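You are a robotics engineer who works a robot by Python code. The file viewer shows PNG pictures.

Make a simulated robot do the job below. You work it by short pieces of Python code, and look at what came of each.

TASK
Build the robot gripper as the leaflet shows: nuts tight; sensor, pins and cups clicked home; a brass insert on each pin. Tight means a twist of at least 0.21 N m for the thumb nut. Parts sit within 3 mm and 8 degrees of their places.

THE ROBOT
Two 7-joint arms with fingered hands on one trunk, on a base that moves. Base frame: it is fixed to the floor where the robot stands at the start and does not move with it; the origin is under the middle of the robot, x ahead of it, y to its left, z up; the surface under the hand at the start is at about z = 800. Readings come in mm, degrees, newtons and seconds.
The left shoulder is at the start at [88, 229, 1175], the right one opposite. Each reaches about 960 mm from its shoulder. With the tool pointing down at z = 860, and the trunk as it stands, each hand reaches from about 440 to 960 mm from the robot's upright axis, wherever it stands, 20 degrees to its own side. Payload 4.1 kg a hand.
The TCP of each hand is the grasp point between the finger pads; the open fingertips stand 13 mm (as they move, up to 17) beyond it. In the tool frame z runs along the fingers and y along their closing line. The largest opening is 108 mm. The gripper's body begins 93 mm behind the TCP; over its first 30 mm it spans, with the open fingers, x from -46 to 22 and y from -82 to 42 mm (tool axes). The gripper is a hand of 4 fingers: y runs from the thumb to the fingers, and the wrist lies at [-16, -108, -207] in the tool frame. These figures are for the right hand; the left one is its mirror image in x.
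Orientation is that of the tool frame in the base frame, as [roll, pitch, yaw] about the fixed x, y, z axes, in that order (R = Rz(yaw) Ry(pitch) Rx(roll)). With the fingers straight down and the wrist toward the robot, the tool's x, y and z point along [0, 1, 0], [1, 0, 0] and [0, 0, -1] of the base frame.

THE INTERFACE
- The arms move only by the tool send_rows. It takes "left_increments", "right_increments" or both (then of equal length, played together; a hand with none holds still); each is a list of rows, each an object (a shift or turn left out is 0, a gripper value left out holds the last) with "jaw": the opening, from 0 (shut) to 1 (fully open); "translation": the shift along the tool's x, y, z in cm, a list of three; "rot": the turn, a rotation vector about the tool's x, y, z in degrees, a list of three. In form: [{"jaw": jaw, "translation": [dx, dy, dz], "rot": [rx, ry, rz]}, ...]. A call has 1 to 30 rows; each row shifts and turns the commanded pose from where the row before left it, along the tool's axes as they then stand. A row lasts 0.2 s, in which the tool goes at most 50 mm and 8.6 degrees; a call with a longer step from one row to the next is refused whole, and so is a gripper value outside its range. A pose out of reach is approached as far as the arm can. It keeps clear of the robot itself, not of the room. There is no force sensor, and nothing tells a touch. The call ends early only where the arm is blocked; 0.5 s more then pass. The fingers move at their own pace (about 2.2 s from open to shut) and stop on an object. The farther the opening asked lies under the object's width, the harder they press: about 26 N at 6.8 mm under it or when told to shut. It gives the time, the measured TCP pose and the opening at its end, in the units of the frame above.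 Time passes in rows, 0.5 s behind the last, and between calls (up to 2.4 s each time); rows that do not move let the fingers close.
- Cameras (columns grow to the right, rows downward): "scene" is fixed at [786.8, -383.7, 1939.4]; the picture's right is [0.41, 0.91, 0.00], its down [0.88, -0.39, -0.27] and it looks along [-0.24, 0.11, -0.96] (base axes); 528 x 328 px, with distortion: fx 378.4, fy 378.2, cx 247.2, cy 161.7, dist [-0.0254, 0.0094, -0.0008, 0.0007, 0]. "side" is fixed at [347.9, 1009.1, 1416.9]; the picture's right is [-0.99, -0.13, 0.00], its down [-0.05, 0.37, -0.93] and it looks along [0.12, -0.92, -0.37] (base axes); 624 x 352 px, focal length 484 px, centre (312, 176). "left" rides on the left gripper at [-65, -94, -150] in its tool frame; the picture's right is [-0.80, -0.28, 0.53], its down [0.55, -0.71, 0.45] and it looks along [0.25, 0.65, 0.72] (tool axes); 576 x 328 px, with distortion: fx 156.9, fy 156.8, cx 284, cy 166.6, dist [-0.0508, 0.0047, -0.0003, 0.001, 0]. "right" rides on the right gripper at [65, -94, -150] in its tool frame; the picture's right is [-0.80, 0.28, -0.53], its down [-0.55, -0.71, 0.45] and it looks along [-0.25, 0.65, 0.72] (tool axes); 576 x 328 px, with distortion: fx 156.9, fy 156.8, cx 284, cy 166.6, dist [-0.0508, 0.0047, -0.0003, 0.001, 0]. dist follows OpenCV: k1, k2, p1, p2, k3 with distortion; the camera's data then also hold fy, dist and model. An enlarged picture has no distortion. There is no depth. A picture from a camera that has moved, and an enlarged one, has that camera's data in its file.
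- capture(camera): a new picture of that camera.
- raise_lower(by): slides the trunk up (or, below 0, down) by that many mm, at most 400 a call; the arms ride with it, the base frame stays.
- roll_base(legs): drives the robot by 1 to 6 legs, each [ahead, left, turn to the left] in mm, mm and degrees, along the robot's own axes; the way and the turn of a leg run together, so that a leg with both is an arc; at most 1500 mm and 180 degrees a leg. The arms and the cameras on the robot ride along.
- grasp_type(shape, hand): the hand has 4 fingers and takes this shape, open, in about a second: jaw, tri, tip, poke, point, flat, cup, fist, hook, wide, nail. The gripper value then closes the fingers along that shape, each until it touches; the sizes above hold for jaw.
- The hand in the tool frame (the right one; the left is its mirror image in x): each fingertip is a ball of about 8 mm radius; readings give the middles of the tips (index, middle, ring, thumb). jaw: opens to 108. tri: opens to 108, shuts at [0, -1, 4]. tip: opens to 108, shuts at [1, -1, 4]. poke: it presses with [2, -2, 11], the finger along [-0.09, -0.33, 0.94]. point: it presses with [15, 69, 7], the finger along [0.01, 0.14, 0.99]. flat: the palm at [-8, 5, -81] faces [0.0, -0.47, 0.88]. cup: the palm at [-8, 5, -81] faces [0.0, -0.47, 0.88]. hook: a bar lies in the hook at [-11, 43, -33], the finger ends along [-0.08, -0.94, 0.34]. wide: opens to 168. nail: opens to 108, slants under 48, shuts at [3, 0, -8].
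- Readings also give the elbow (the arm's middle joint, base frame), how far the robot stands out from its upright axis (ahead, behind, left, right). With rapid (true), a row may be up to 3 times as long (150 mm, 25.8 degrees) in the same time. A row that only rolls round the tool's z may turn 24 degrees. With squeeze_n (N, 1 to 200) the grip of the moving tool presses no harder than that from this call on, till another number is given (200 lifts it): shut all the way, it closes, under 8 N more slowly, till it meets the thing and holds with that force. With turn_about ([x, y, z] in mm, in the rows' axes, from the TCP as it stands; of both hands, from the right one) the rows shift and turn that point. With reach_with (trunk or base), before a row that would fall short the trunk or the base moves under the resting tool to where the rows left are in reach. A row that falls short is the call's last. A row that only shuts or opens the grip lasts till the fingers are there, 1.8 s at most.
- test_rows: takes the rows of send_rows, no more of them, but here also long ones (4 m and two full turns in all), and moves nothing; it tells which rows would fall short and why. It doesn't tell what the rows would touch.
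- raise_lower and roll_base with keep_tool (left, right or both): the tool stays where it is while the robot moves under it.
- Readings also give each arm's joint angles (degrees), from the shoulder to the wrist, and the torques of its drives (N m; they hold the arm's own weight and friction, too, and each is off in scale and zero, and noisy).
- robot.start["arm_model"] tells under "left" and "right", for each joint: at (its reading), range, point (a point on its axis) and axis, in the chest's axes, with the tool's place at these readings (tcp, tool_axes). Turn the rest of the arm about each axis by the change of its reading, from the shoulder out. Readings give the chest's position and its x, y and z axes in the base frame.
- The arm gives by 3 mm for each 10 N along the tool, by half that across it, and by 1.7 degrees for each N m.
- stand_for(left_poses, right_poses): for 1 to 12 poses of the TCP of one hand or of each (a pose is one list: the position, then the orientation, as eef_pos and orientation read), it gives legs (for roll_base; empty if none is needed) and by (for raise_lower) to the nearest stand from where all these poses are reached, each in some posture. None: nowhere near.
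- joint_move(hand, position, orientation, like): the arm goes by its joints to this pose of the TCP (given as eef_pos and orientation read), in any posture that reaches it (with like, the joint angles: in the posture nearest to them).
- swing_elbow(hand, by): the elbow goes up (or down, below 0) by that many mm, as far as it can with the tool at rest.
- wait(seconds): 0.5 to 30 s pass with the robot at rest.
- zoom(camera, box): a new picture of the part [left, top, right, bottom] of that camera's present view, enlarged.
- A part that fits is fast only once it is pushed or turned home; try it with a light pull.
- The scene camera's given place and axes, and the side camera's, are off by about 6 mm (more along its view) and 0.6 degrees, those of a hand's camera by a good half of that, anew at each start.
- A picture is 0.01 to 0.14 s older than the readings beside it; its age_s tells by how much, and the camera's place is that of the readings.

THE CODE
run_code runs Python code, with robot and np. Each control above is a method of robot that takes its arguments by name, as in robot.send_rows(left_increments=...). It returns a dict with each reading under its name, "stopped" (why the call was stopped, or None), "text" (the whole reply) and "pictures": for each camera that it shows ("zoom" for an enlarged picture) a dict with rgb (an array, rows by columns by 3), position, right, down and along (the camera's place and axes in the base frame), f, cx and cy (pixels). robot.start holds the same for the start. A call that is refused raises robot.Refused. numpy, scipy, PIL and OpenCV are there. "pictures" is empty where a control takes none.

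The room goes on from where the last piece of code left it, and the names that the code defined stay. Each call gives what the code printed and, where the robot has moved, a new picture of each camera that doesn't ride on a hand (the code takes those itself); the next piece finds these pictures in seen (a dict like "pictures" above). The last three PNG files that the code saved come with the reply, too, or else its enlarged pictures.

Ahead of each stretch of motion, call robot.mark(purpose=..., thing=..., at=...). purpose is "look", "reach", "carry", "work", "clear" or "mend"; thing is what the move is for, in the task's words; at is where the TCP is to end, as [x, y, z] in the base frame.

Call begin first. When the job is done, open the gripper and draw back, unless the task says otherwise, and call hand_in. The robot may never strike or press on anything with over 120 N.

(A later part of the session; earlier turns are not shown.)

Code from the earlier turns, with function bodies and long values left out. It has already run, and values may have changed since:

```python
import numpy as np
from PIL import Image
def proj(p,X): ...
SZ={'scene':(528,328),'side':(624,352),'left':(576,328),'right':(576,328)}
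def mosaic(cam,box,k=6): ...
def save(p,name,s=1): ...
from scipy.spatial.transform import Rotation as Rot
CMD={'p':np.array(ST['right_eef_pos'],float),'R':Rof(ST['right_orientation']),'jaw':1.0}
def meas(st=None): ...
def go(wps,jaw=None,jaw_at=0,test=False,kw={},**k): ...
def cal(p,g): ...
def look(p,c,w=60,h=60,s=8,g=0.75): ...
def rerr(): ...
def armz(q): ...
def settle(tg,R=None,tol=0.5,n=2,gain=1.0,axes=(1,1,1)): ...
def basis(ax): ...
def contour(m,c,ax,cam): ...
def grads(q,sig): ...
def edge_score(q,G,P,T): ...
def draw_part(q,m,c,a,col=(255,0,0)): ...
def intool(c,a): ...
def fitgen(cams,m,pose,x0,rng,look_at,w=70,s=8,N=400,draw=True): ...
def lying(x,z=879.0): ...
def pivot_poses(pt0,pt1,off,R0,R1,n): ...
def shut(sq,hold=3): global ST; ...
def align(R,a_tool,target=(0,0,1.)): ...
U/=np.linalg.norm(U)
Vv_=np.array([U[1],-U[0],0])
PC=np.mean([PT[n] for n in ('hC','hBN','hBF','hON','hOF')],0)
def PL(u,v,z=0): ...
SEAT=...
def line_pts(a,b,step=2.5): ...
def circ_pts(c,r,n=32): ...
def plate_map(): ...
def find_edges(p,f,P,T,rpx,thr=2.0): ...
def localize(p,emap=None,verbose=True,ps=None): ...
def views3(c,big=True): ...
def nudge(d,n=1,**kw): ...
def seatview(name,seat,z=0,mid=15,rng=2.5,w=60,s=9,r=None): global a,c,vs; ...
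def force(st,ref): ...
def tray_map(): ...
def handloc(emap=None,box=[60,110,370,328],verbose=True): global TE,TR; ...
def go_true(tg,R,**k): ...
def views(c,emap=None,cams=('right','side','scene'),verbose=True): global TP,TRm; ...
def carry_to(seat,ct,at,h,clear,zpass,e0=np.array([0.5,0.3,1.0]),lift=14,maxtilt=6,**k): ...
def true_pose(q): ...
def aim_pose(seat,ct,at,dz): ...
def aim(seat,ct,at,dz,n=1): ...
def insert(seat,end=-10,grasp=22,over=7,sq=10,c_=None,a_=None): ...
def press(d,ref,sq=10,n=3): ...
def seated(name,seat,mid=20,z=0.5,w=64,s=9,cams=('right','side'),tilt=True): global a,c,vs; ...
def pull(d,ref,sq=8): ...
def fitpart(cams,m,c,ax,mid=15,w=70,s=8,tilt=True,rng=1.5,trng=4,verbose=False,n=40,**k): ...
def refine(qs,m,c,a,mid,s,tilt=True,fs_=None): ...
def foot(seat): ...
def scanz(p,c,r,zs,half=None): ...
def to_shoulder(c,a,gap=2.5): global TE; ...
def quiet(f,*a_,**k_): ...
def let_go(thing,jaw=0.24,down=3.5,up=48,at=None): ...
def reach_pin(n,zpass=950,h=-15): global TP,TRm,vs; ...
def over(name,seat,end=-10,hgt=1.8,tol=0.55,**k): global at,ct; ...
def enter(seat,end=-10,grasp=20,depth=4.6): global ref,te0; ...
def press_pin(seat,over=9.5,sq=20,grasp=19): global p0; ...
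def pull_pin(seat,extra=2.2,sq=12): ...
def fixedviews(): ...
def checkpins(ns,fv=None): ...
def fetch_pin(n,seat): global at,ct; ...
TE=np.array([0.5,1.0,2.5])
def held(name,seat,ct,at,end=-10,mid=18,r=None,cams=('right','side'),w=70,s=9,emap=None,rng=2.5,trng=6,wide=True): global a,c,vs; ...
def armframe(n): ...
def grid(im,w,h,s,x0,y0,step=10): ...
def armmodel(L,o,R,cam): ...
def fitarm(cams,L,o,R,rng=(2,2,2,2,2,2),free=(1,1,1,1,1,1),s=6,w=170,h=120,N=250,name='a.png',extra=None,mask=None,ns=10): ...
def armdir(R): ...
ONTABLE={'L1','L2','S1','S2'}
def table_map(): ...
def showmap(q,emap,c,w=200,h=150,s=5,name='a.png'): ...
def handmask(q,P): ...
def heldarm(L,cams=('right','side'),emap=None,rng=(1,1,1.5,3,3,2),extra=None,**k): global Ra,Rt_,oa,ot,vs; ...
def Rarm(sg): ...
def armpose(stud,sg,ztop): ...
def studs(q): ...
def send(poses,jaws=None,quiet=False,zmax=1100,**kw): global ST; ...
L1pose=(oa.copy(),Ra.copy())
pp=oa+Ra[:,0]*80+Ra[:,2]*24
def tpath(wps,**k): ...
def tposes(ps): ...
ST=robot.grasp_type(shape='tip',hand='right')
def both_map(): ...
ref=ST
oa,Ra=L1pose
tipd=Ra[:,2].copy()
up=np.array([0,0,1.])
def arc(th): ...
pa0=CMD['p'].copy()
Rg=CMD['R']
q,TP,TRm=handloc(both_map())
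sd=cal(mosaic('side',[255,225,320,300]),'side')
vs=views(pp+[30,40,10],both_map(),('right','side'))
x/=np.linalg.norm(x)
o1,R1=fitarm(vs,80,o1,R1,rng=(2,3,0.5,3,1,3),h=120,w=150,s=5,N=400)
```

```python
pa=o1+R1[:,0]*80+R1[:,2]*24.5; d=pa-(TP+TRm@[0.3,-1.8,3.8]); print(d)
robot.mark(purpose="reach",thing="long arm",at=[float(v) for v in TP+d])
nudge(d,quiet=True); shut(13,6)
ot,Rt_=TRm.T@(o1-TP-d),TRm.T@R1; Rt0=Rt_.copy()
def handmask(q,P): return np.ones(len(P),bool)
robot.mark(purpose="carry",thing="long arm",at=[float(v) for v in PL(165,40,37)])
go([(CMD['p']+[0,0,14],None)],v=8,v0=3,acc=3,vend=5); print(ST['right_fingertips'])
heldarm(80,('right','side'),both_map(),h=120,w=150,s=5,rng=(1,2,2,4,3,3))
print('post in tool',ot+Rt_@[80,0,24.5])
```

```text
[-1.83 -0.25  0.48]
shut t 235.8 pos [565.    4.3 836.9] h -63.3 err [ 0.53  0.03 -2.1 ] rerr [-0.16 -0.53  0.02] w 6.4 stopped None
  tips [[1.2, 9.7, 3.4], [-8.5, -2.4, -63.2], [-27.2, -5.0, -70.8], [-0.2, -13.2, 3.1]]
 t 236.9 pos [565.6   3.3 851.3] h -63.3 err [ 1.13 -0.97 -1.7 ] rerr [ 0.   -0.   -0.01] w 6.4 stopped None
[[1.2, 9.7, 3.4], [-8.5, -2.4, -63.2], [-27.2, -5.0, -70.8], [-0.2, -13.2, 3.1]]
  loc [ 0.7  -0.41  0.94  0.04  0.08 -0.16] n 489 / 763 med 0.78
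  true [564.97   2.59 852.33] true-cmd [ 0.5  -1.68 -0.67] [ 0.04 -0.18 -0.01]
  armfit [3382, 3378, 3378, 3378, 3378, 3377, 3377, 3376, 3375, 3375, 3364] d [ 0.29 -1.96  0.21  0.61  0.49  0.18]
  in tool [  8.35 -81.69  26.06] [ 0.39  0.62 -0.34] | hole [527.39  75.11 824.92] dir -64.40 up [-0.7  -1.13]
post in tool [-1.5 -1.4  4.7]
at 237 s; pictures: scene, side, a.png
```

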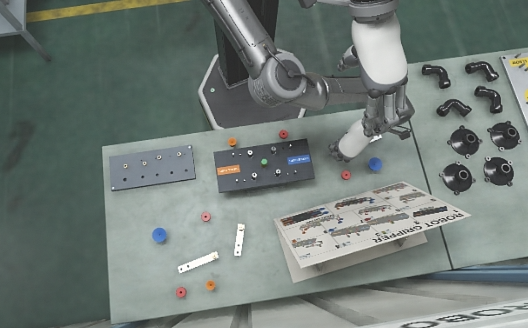

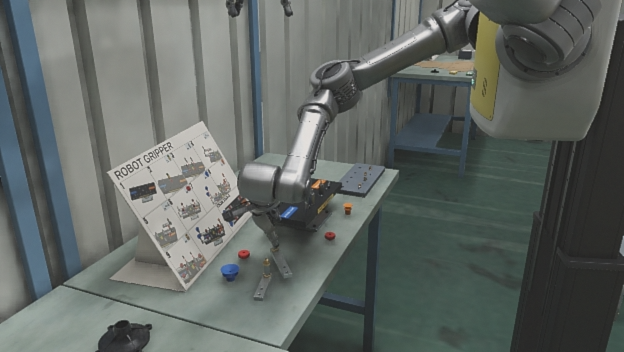

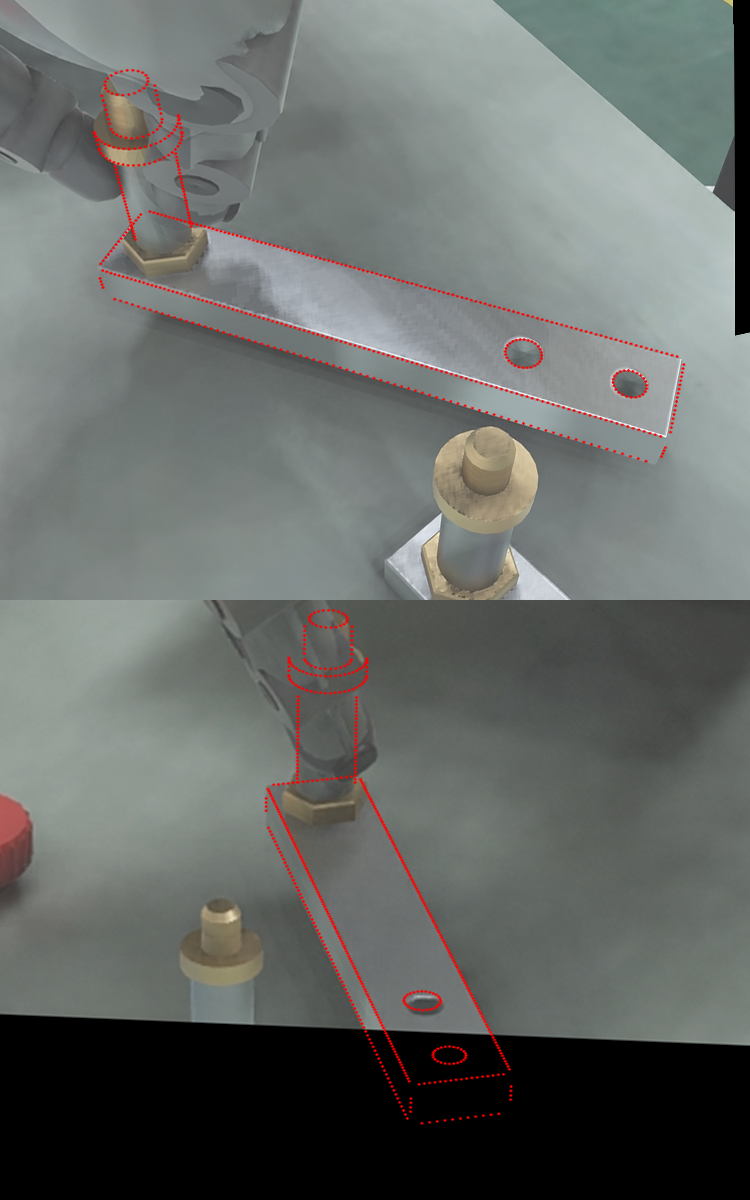

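```python
p,R=armpose('sBF',1,893.5+9+7); p=p-[0.3,0,0]; p0=CMD['p'].copy(); R0=CMD['R']
Rm=Rot.from_euler('z',70,degrees=True).as_matrix()@R0
wp=[(np.r_[p0[:2],905],None),(np.r_[(p0[:2]+p[:2])/2+[6,8],956],Rm),(np.r_[p[:2],956],R),(p,R)]
ps=tpath(wp,v=28,w=8,v0=6,vend=4,acc=7,blend=[25,40,10])
for pp_,R_ in ps[::2]:
    e=pp_+R_@(ot+Rt_@[-30,0,-9]); print(pp_.round(),'end u,v,z',round((e-PC)@U),round((e-PC)@Vv_),round(e[2]))
```

```text
23 every row is in reach
right fingertips at the last pose, as now bent (base frame): [[601.0, -57.0, 933.0], [583.0, -64.0, 999.0], [596.0, -71.0, 1013.0], [596.0, -78.0, 934.0]]
[564.   4. 859.] end u,v,z 309 -88 823
[565.   4. 892.] end u,v,z 308 -89 856
[569.  -2. 916.] end u,v,z 282 -101 880
[575.  -8. 928.] end u,v,z 249 -108 892
[580. -14. 939.] end u,v,z 214 -106 903
[585. -20. 951.] end u,v,z 178 -96 915
[588. -28. 956.] end u,v,z 143 -78 920
[591. -38. 956.] end u,v,z 110 -54 919
[593. -48. 956.] end u,v,z 83 -23 919
[596. -58. 956.] end u,v,z 64 11 919
[598. -66. 953.] end u,v,z 55 39 915
[598. -66. 938.] end u,v,z 55 40 900
at 237 s; pictures: scene, side
```

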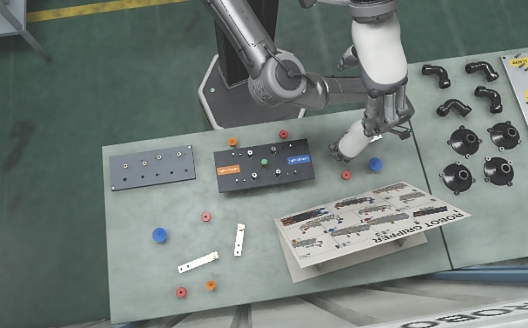

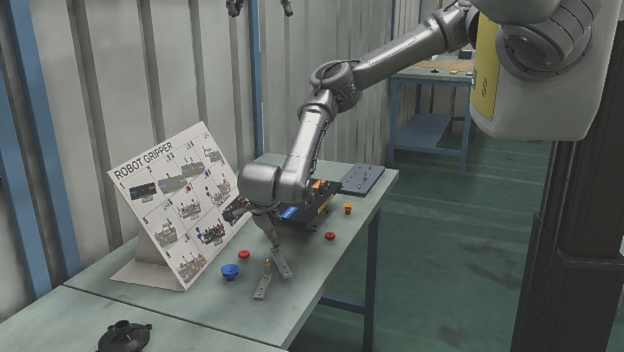

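```python
send(ps); print(ST['right_fingertips'],ST['right_joint angles'],ST['right_elbow'])
def views(c,emap=None,cams=('right','side','scene'),verbose=True,big=1):
    c=np.asarray(c,float); out=[]; global TP,TRm
    for cam in cams:
        if cam=='right':
            q,TP,TRm=handloc(emap,verbose=verbose); out.append(q); continue
        base=robot.capture(camera=cam)['pictures'][cam]; u,v=proj(cal(base,cam),c); W,H=SZ[cam]
        box=[u-W/12,v-H/12*big,u+W/12,v+H/12*big]; box=[max(0,box[0]),max(0,box[1]),min(W,box[2]),min(H,box[3])]
        out.append(cal(mosaic(cam,box),cam))
    return out
def heldarm(L,cams=('right','side'),emap=None,rng=(1,2,2,4,3,3),extra=None,stud=None,**k):
    global vs,ot,Rt_,oa,Ra
    vs=views(meas()[0]+meas()[1]@(ot+Rt_@[L/2-10,0,5]),emap,cams,big=1.6); oa,Ra=fitarm(vs,L,TP+TRm@ot,TRm@Rt_,rng=rng,extra=extra,**{**dict(h=100,w=160,s=6),**k})
    ot,Rt_=TRm.T@(oa-TP),TRm.T@Ra
    print('  post in tool',ot+Rt_@[L,0,24.5],np.degrees(Rot.from_matrix(Rt_@Rt0.T).as_rotvec()),'| dir %.2f'%armdir(Ra),'up(u,v)',np.degrees([Ra[:,2]@U,Ra[:,2]@Vv_]))
    if stud:
        for nm,x,z in ((stud,0,893.5),('d'+stud[1:],-21,877.7)):
            e=oa+Ra@[x,0,-9]-np.r_[SEAT[nm][:2],z]; print('  ',nm,'du %.2f dv %.2f dz %.2f'%(e@U,e@Vv_,e[2]))
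heldarm(80,('right','side','scene'),extra=studs,stud='sBF')
```

```text
t 242.7 pos [597.1 -63.7 937.1] h 75.8 err [-0.68  2.21 -0.77] rerr [ 0.02  0.05 -0.3 ] w 6.9 stopped None
[[2.0, 8.5, 3.4], [-8.5, -2.4, -63.2], [-27.2, -5.0, -70.8], [0.2, -11.9, 3.1]] [83.0, 46.3, -122.6, 105.7, -8.6, -20.6, 74.7] [434.4, -407.0, 1346.8]
  loc [-0.88 -1.42  0.5   0.05  0.04  0.05] n 120 / 132 med 0.15
  true [596.65 -64.11 936.82] true-cmd [-1.13  1.8  -1.05] [-0.07 -0.   -0.17]
  armfit [6468, 6461, 6460, 6460, 6459, 6458, 6456, 6453, 6441, 6327, 6312] d [-0.04 -1.77  0.55 -0.97 -0.05  2.24]
  post in tool [-1.28 -1.49  4.  ] [-0.43 -0.33 -2.43] | dir 77.04 up(u,v) [ 0.   -0.99]
   sBF du 1.30 dv 1.16 dz 6.58
   dBF du 1.32 dv 1.91 dz 22.39
at 243 s; pictures: scene, side, a.png
```

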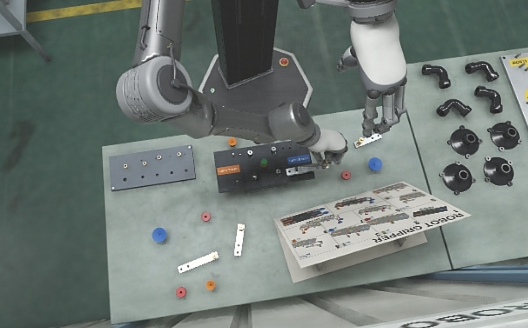

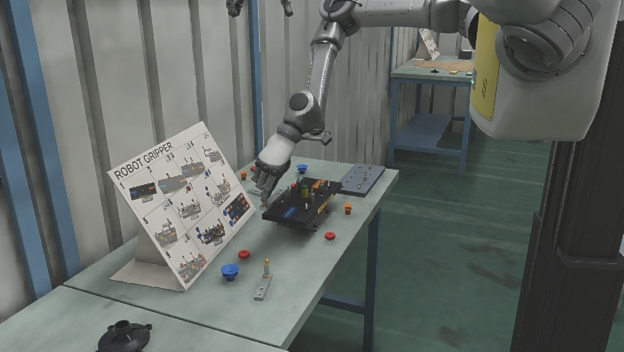

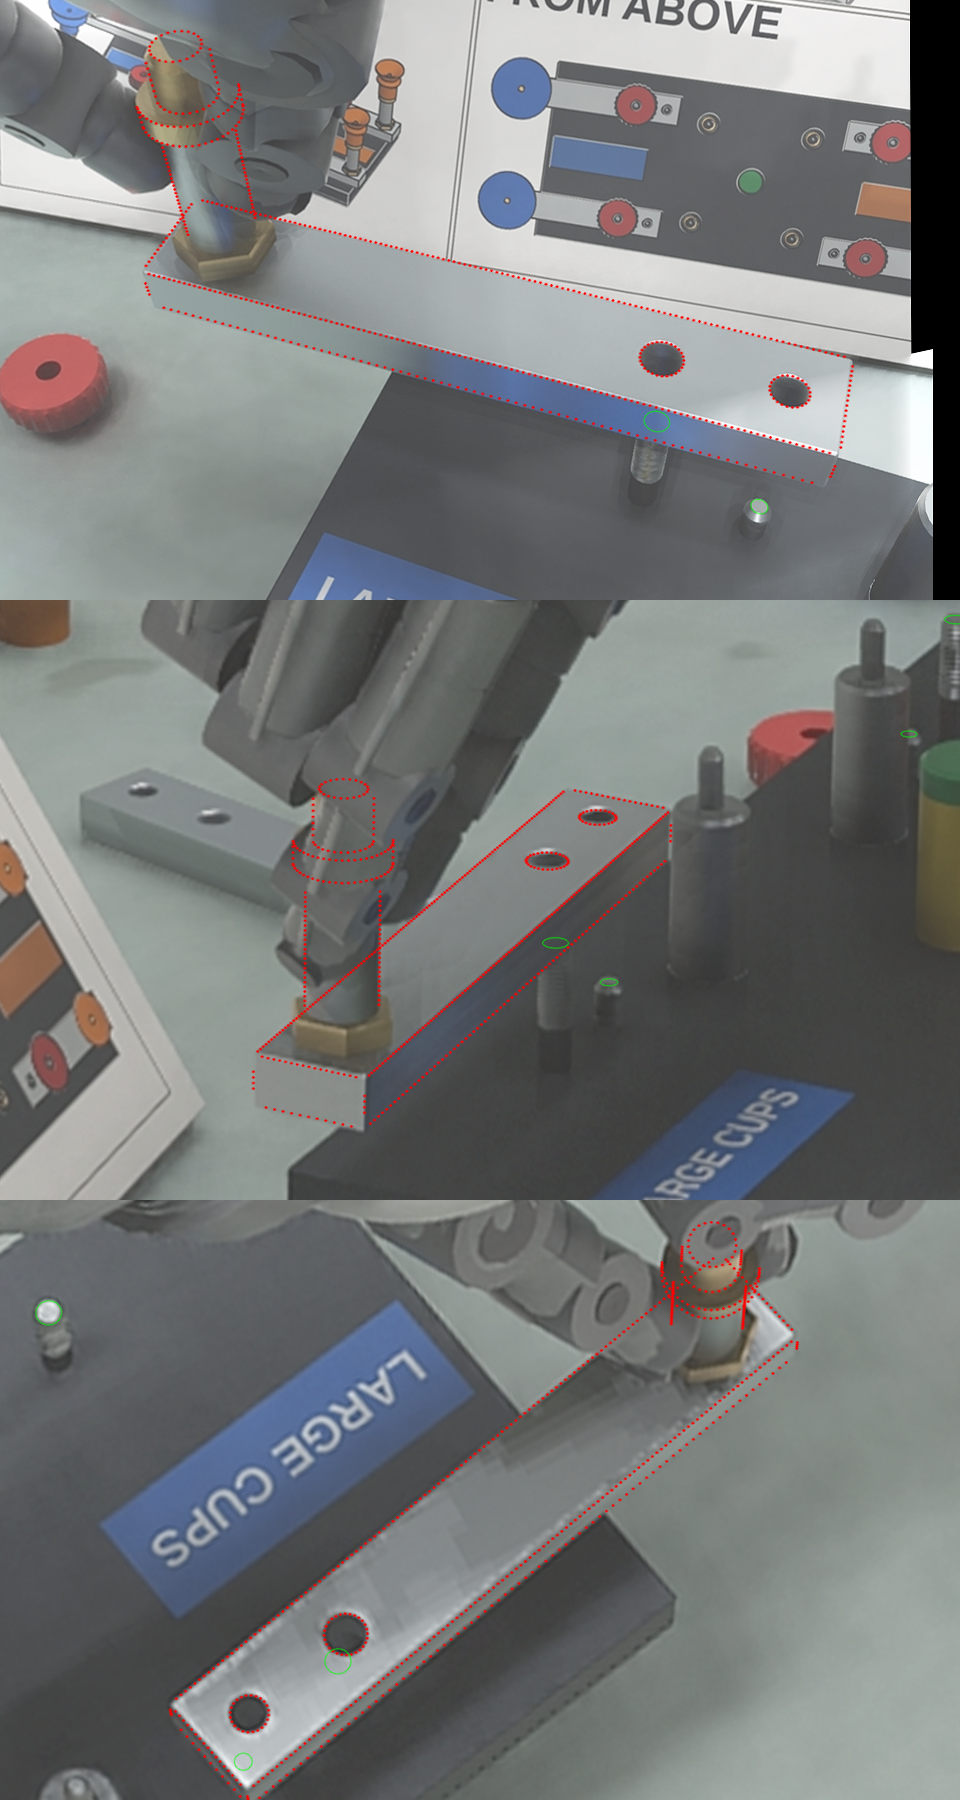

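```python
def armto(stud,sg,dz,n=2,rot=True,**kw):
    if rot:
        p,R=armpose(stud,sg,893.5+9+dz); p=p-TE; R=TR.T@R
    else:
        R=CMD['R']; p=CMD['p']+np.r_[SEAT[stud][:2],893.5+dz]-(oa+Ra@[0,0,-9])
    p0,R0=CMD['p'],CMD['R']; rv=Rot.from_matrix(R@R0.T).as_rotvec()
    send([(p0+(p-p0)*t,Rot.from_rotvec(rv*t).as_matrix()@R0) for t in (np.arange(n)+1)/n],**kw)
armto('sBF',1,1.8)
heldarm(80,('right','side','scene'),extra=studs,stud='sBF',rng=(1,1,1,1,1,1),N=60,ns=3); print(ST['right_fingertips'])
```

```text
t 243.6 pos [600.2 -67.6 932.7] h 74.4 err [ 0.38  0.06 -0.5 ] rerr [ 0.02 -0.26  0.4 ] w 6.8 stopped None
  loc [-1.17 -1.36  0.22 -0.09  0.04 -0.17] n 117 / 126 med 0.16
  true [599.44 -66.74 931.72] true-cmd [-0.38  0.92 -1.48] [ 0.19 -0.27  0.44]
  armfit [6509, 6507, 6507, 6507] d [ 0.11  0.25  0.21  0.21  0.19 -0.14]
  post in tool [-1.23 -1.32  3.94] [-0.21 -0.12 -2.36] | dir 75.44 up(u,v) [-0.13  0.02]
   sBF du -0.36 dv 1.56 dz 1.24
   dBF du -0.36 dv 1.74 dz 16.99
[[2.0, 8.5, 3.4], [-8.5, -2.4, -63.2], [-27.2, -5.0, -70.8], [0.2, -11.9, 3.1]]
at 244 s; pictures: scene, side, a.png
```

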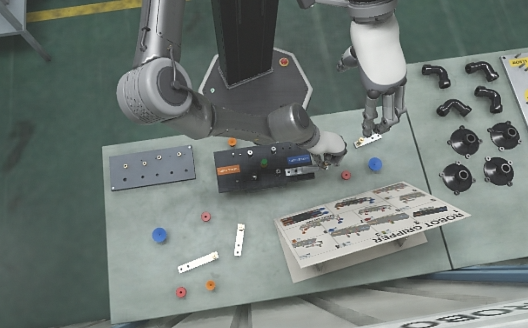

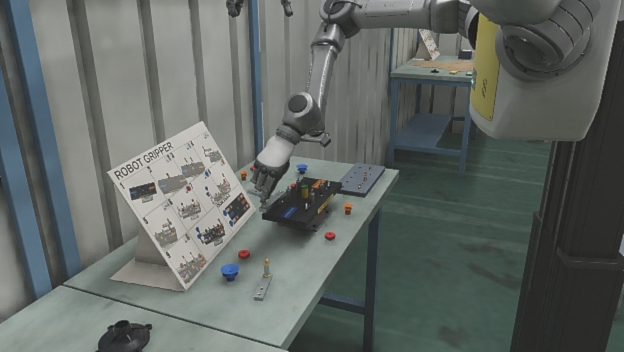

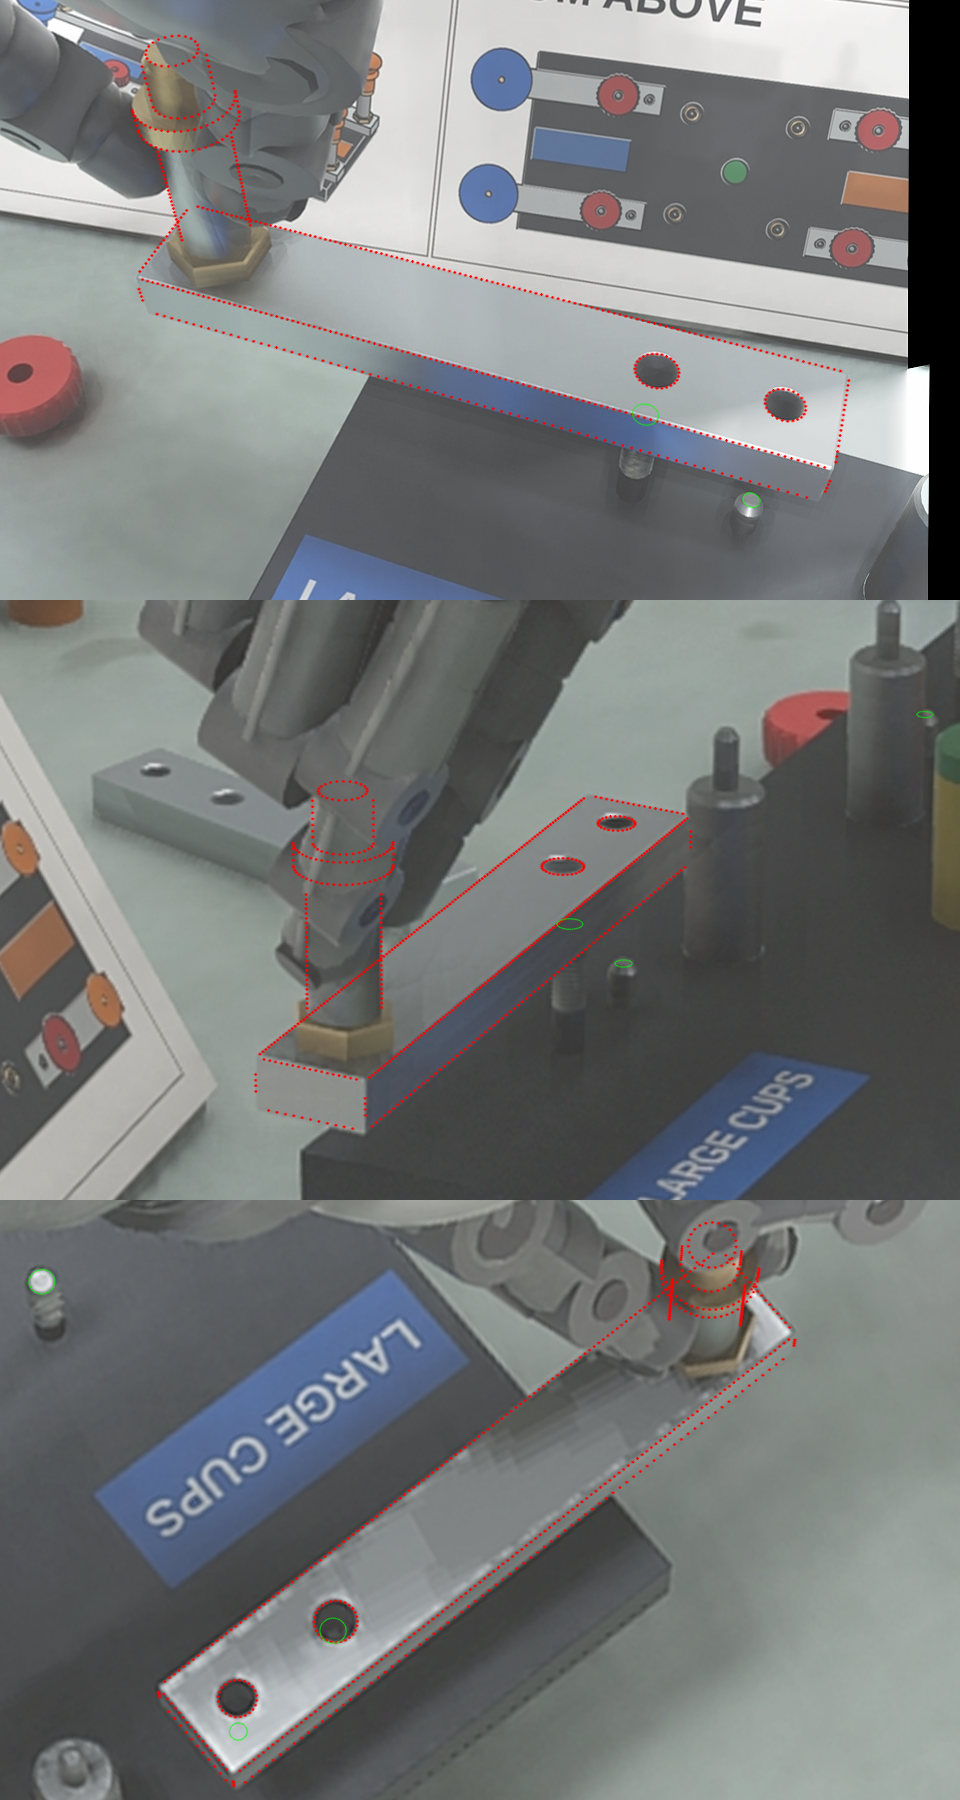

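```python
robot.mark(purpose="carry",thing="long arm",at=[float(v) for v in PL(165,40,37)])
ref=ST; d=0.36*U-1.7*Vv_; p0=CMD['p']+d
send([(p0,CMD['R']),(p0,CMD['R']),(p0-[0,0,2],CMD['R']),(p0-[0,0,4.5],CMD['R'])])
heldarm(80,('right','side','scene'),extra=studs,stud='sBF',rng=(1,1,2,1,3,1),N=100,ns=3); print(ST['right_fingertips'],force(ST,ref))
```

```text
t 244.9 pos [598.  -65.7 928.8] h 74.4 err [-0.27  1.17  0.1 ] rerr [ 0.02 -0.26  0.4 ] w 6.6 stopped None
  loc [ 0.72 -0.99  1.09  0.09 -0.01  0.09] n 115 / 126 med 0.15
  true [598.17 -65.23 927.75] true-cmd [-0.1   1.65 -0.95] [-0.   -0.5   0.39]
  armfit [6679, 6679, 6679, 6678] d [-0.08 -0.28 -0.09 -0.07  0.06  0.18]
  post in tool [-1.28 -1.38  4.11] [-0.21 -0.19 -2.56] | dir 75.57 up(u,v) [ 0.06 -0.32]
   sBF du 0.60 dv 0.45 dz -2.59
   dBF du 0.60 dv 0.67 dz 13.23
[[2.0, 8.5, 3.4], [-8.5, -2.4, -63.2], [-27.2, -5.0, -70.8], [0.2, -11.9, 3.1]] [0.31 0.31 0.23]
at 245 s; pictures: scene, side, a.png
```

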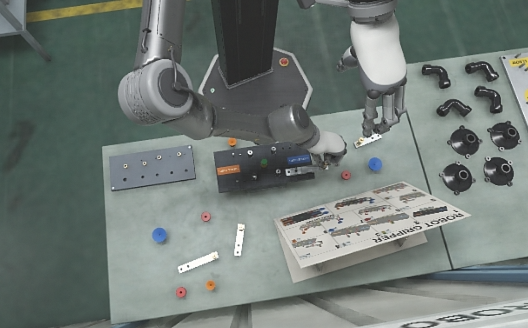

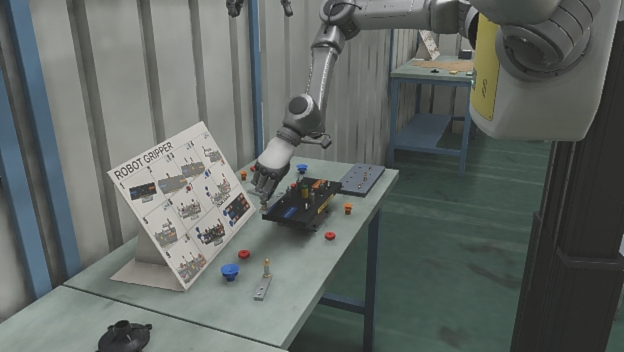

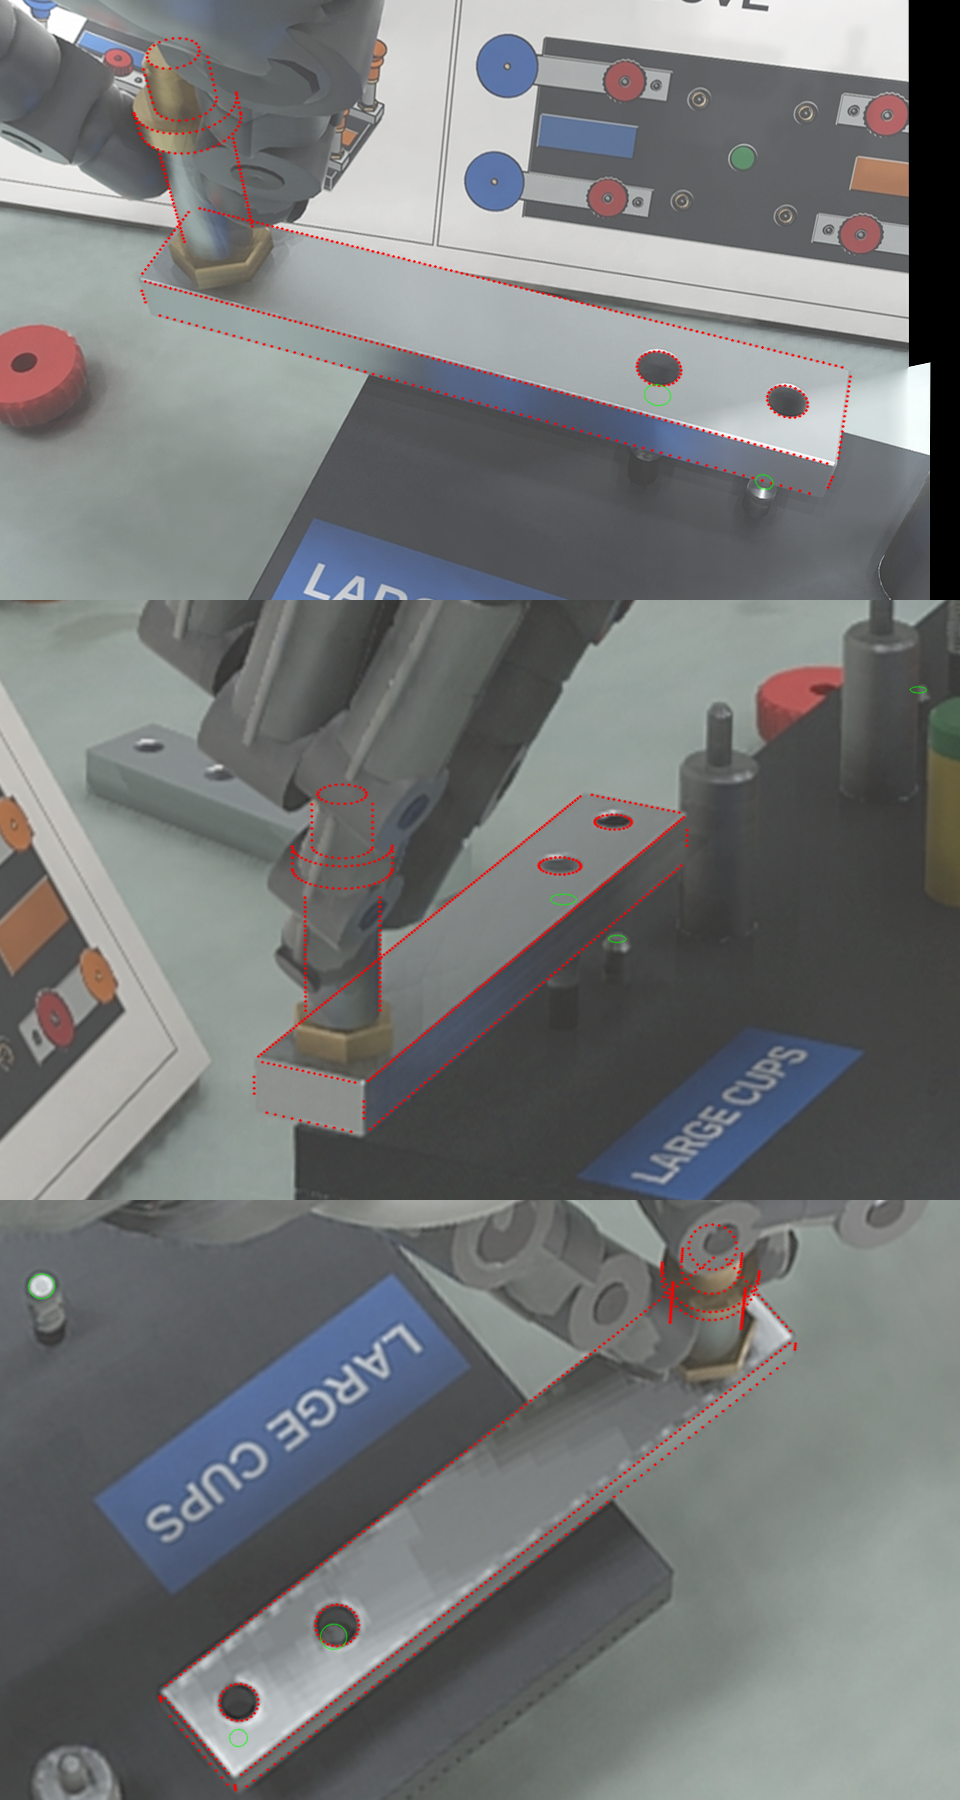

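```python
p0=CMD['p']-0.55*U-0.35*Vv_
send([(p0-[0,0,z],CMD['R']) for z in (2,6,10,12.5)])
heldarm(80,('right','side','scene'),extra=studs,stud='sBF',rng=(1,1,2,1,3,1),N=100,ns=3,name='x.png'); print(force(ST,ref))
save(np.array(Image.open('x.png'))[:600],'a.png')
```

```text
t 246.2 pos [597.4 -66.6 915.7] h 74.3 err [-0.39  0.71 -0.5 ] rerr [ 0.11 -0.29  0.34] w 6.6 stopped None
  loc [-1.03 -0.83 -0.01 -0.14  0.1  -0.08] n 114 / 122 med 0.25
  true [596.62 -66.28 915.74] true-cmd [-1.18  1.03 -0.46] [ 0.25 -0.33  0.48]
  armfit [6415, 6384, 6384, 6384] d [ 0.14 -0.18  0.21 -0.18  0.13  0.04]
  post in tool [-1.4  -1.2   4.04] [-0.1  -0.37 -2.64] | dir 75.70 up(u,v) [-0.02 -0.28]
   sBF du -0.59 dv -0.55 dz -14.61
   dBF du -0.59 dv -0.28 dz 1.18
[-0.56 -0.45  0.02]
at 246 s; pictures: scene, side, x.png, a.png
```

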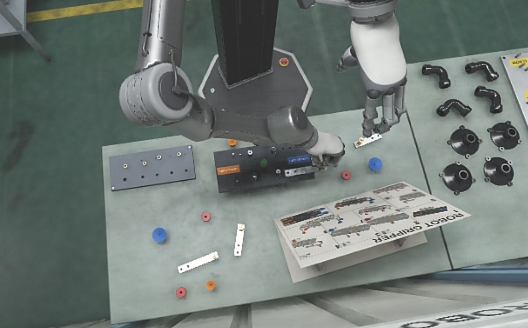

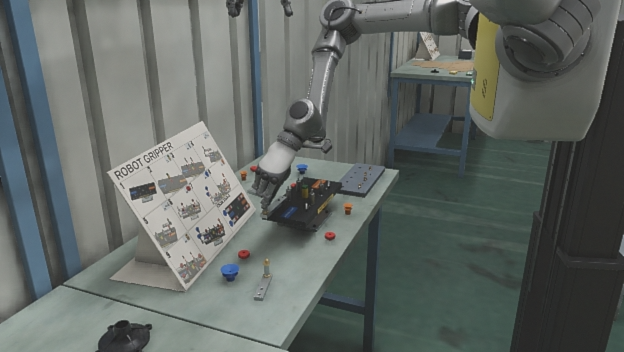

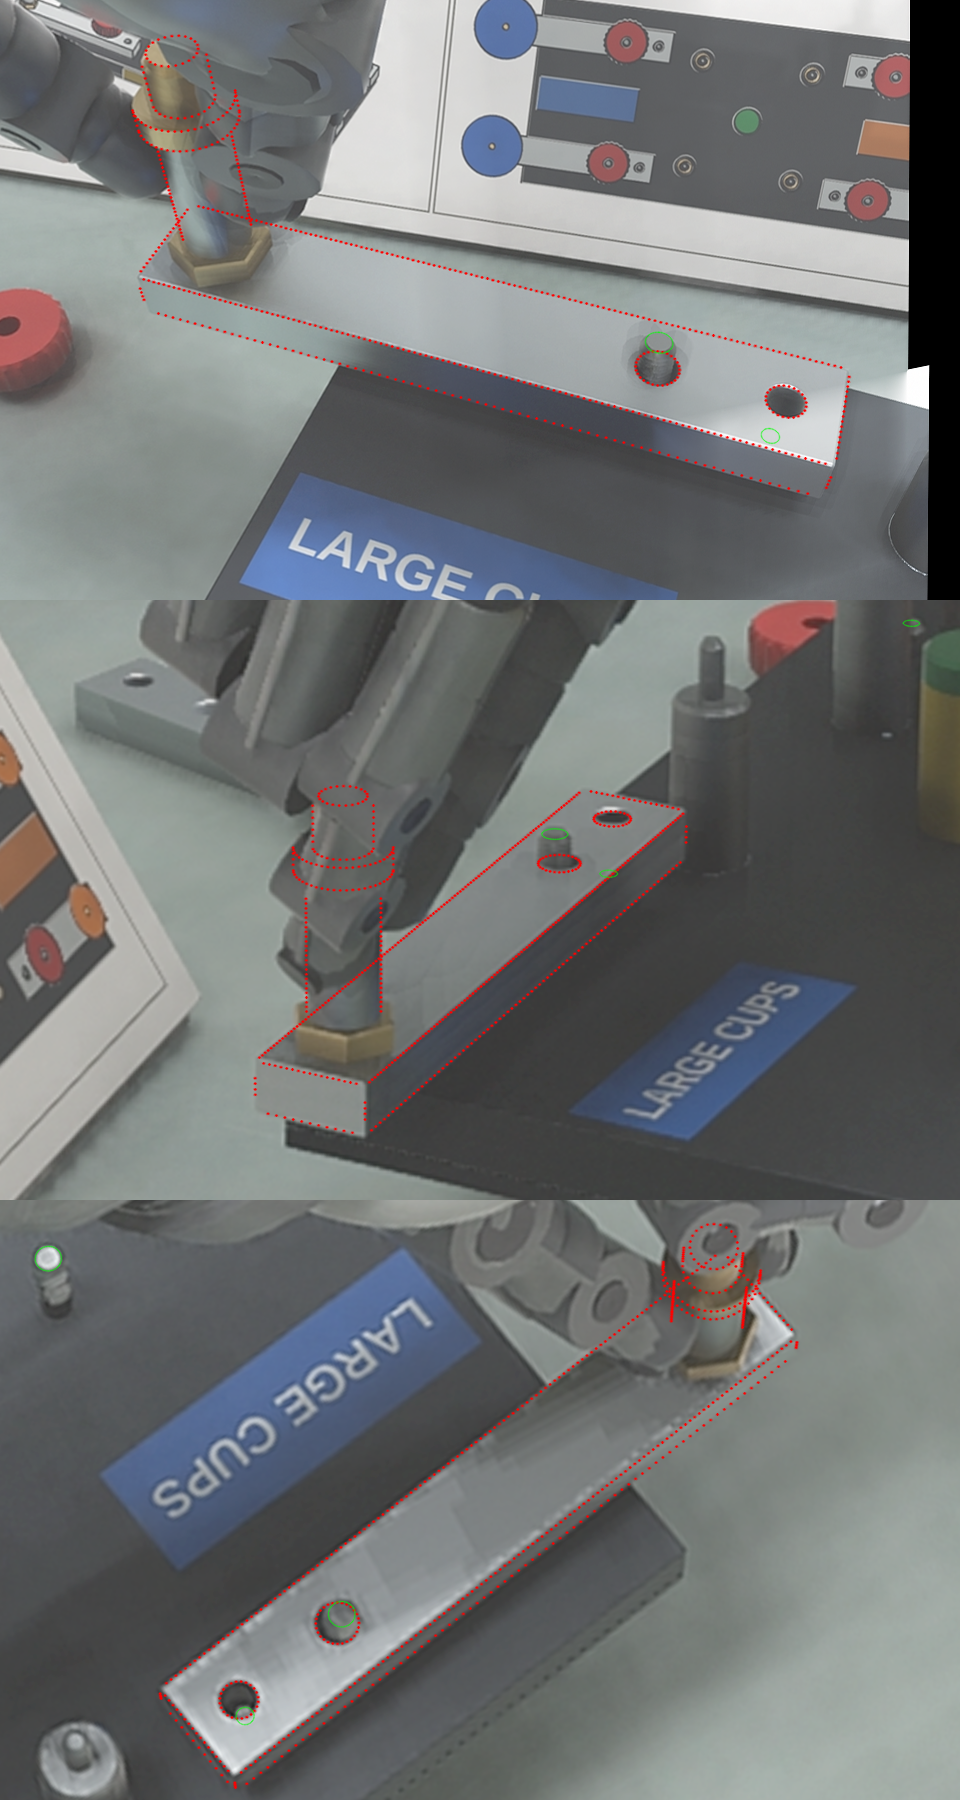

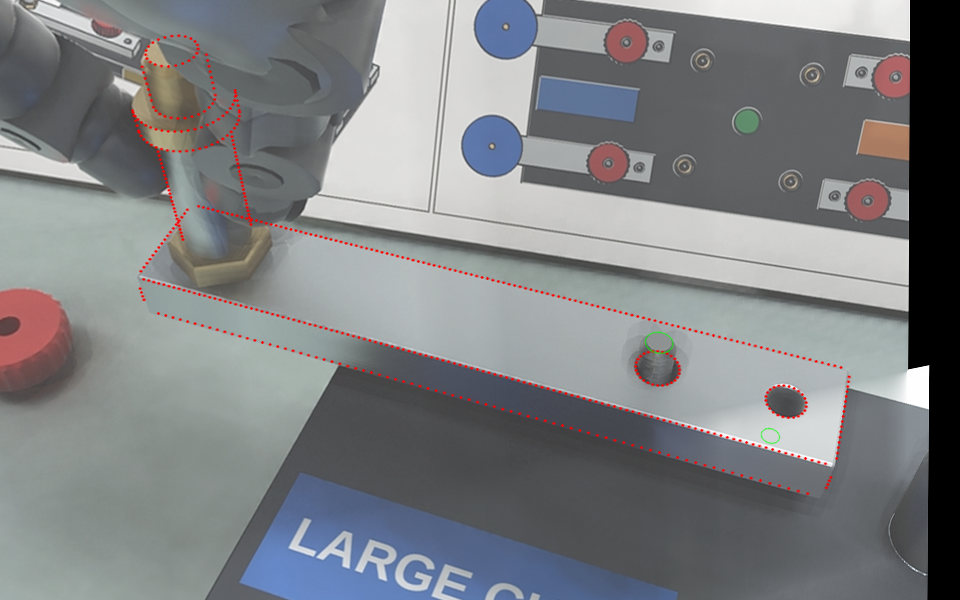

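```python
p0=CMD['p']+0.5*U+0.7*Vv_
send([(p0-[0,0,z],CMD['R']) for z in (1,4,7,9.4)])
heldarm(80,('right','side','scene'),extra=studs,stud='sBF',rng=(1,1,2,1,3,1),N=100,ns=3); print(force(ST,ref),oa)
save(np.array(Image.open('a.png'))[:1200],'a.png')
```

```text
t 247.5 pos [599.1 -65.  907.1] h 74.4 err [0.5  2.01 0.3 ] rerr [ 0.02 -0.26  0.4 ] w 6.6 stopped None
  loc [-1.35 -2.01 -1.27  0.16 -0.04  0.13] n 121 / 136 med 0.20
  true [598.3  -64.68 906.68] true-cmd [-0.29  2.33 -0.12] [-0.06 -0.5   0.39]
  armfit [6896, 6895, 6893, 6893] d [-0.5   0.32  1.47  0.53  1.58 -0.24]
  post in tool [-1.48 -1.2   3.95] [ 1.46  0.16 -2.95] | dir 75.36 up(u,v) [ 1.82 -0.  ]
   sBF du 0.33 dv 0.09 dz -20.96
   dBF du 0.34 dv 0.23 dz -4.50
[ 1.16  1.37 -2.62] [ 580.24 -144.65  881.53]
at 247 s; pictures: scene, side, a.png
```

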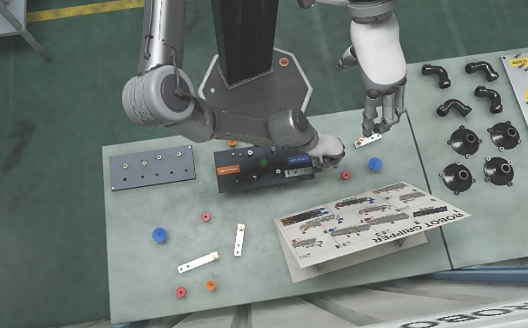

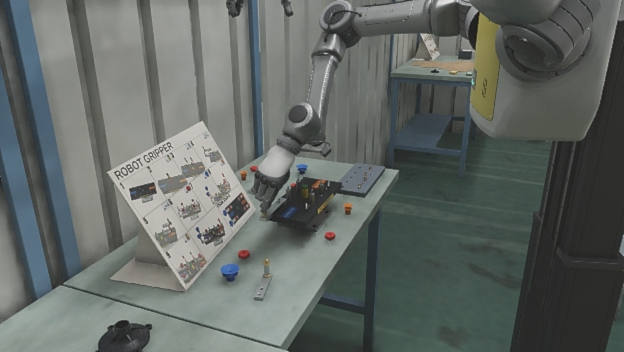

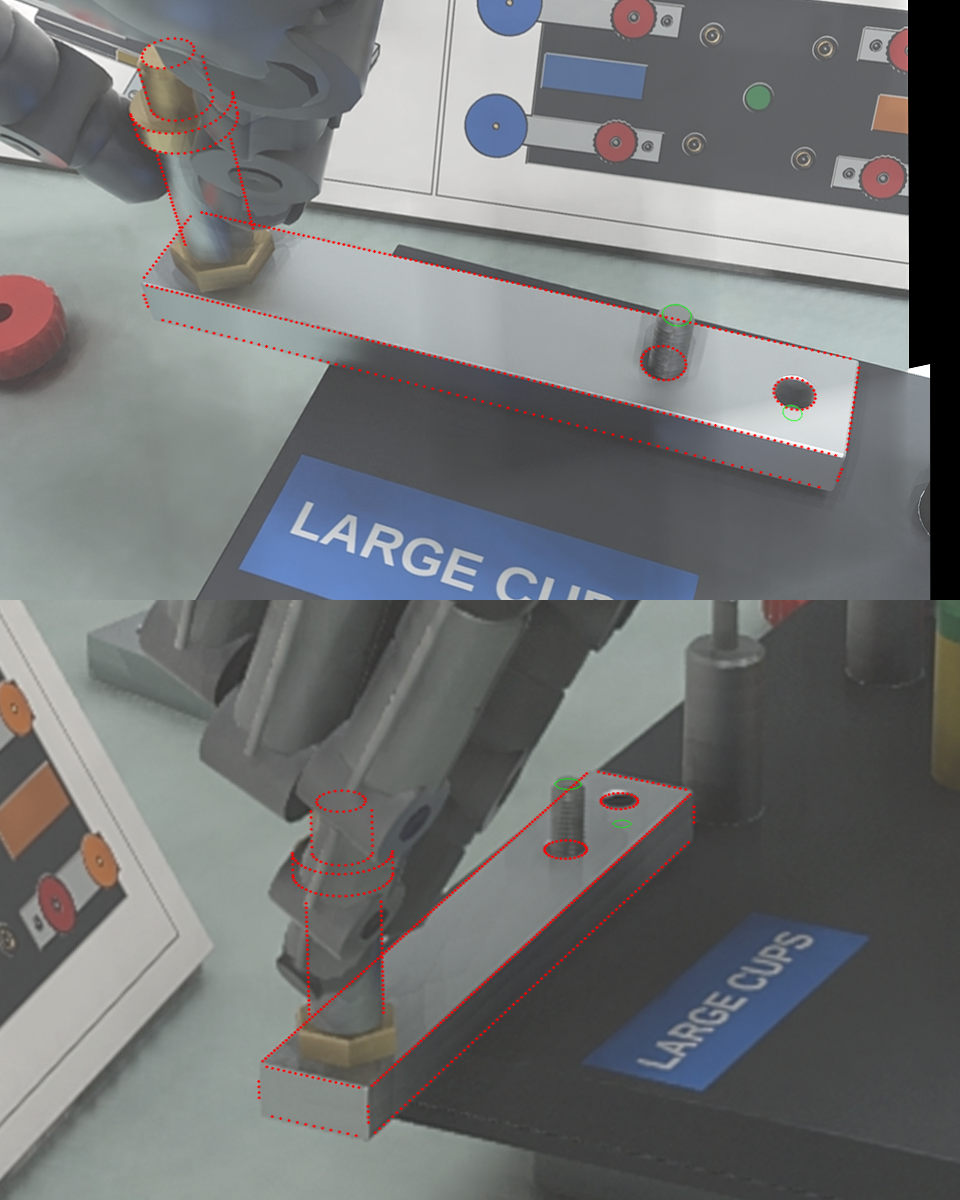

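```python
robot.mark(purpose="clear",thing="long arm",at=[float(v) for v in CMD['p']])
send([(CMD['p']+[0,0,0.8],CMD['R'])]*3,[0.23,None,None])
heldarm(80,('right','side','scene'),extra=studs,stud='sBF',rng=(1,1,2,1,3,1),N=100,ns=3); print(force(ST,ref),oa)
save(np.array(Image.open('a.png'))[:1200],'a.png')
```

```text
t 249.3 pos [599.3 -65.5 907.1] h 74.4 err [ 0.7   1.51 -0.5 ] rerr [ 0.02 -0.26  0.4 ] w 23.2 stopped None
  loc [-1.35 -1.99 -1.26  0.17 -0.04  0.14] n 122 / 137 med 0.22
  true [598.44 -65.16 906.66] true-cmd [-0.16  1.85 -0.94] [-0.1  -0.51  0.39]
  armfit [7295, 7294, 7292, 7291] d [ 0.14  0.29 -0.7  -0.04 -1.81 -0.96]
  post in tool [-2.27 -1.63  3.32] [ 0.09  0.1  -1.42] | dir 74.40 up(u,v) [ 0.04 -0.06]
   sBF du 0.46 dv -0.44 dz -22.63
   dBF du 0.46 dv -0.65 dz -6.82
[ 0.88  0.83 -1.57] [ 579.68 -144.66  879.87]
at 249 s; pictures: scene, side, a.png
```

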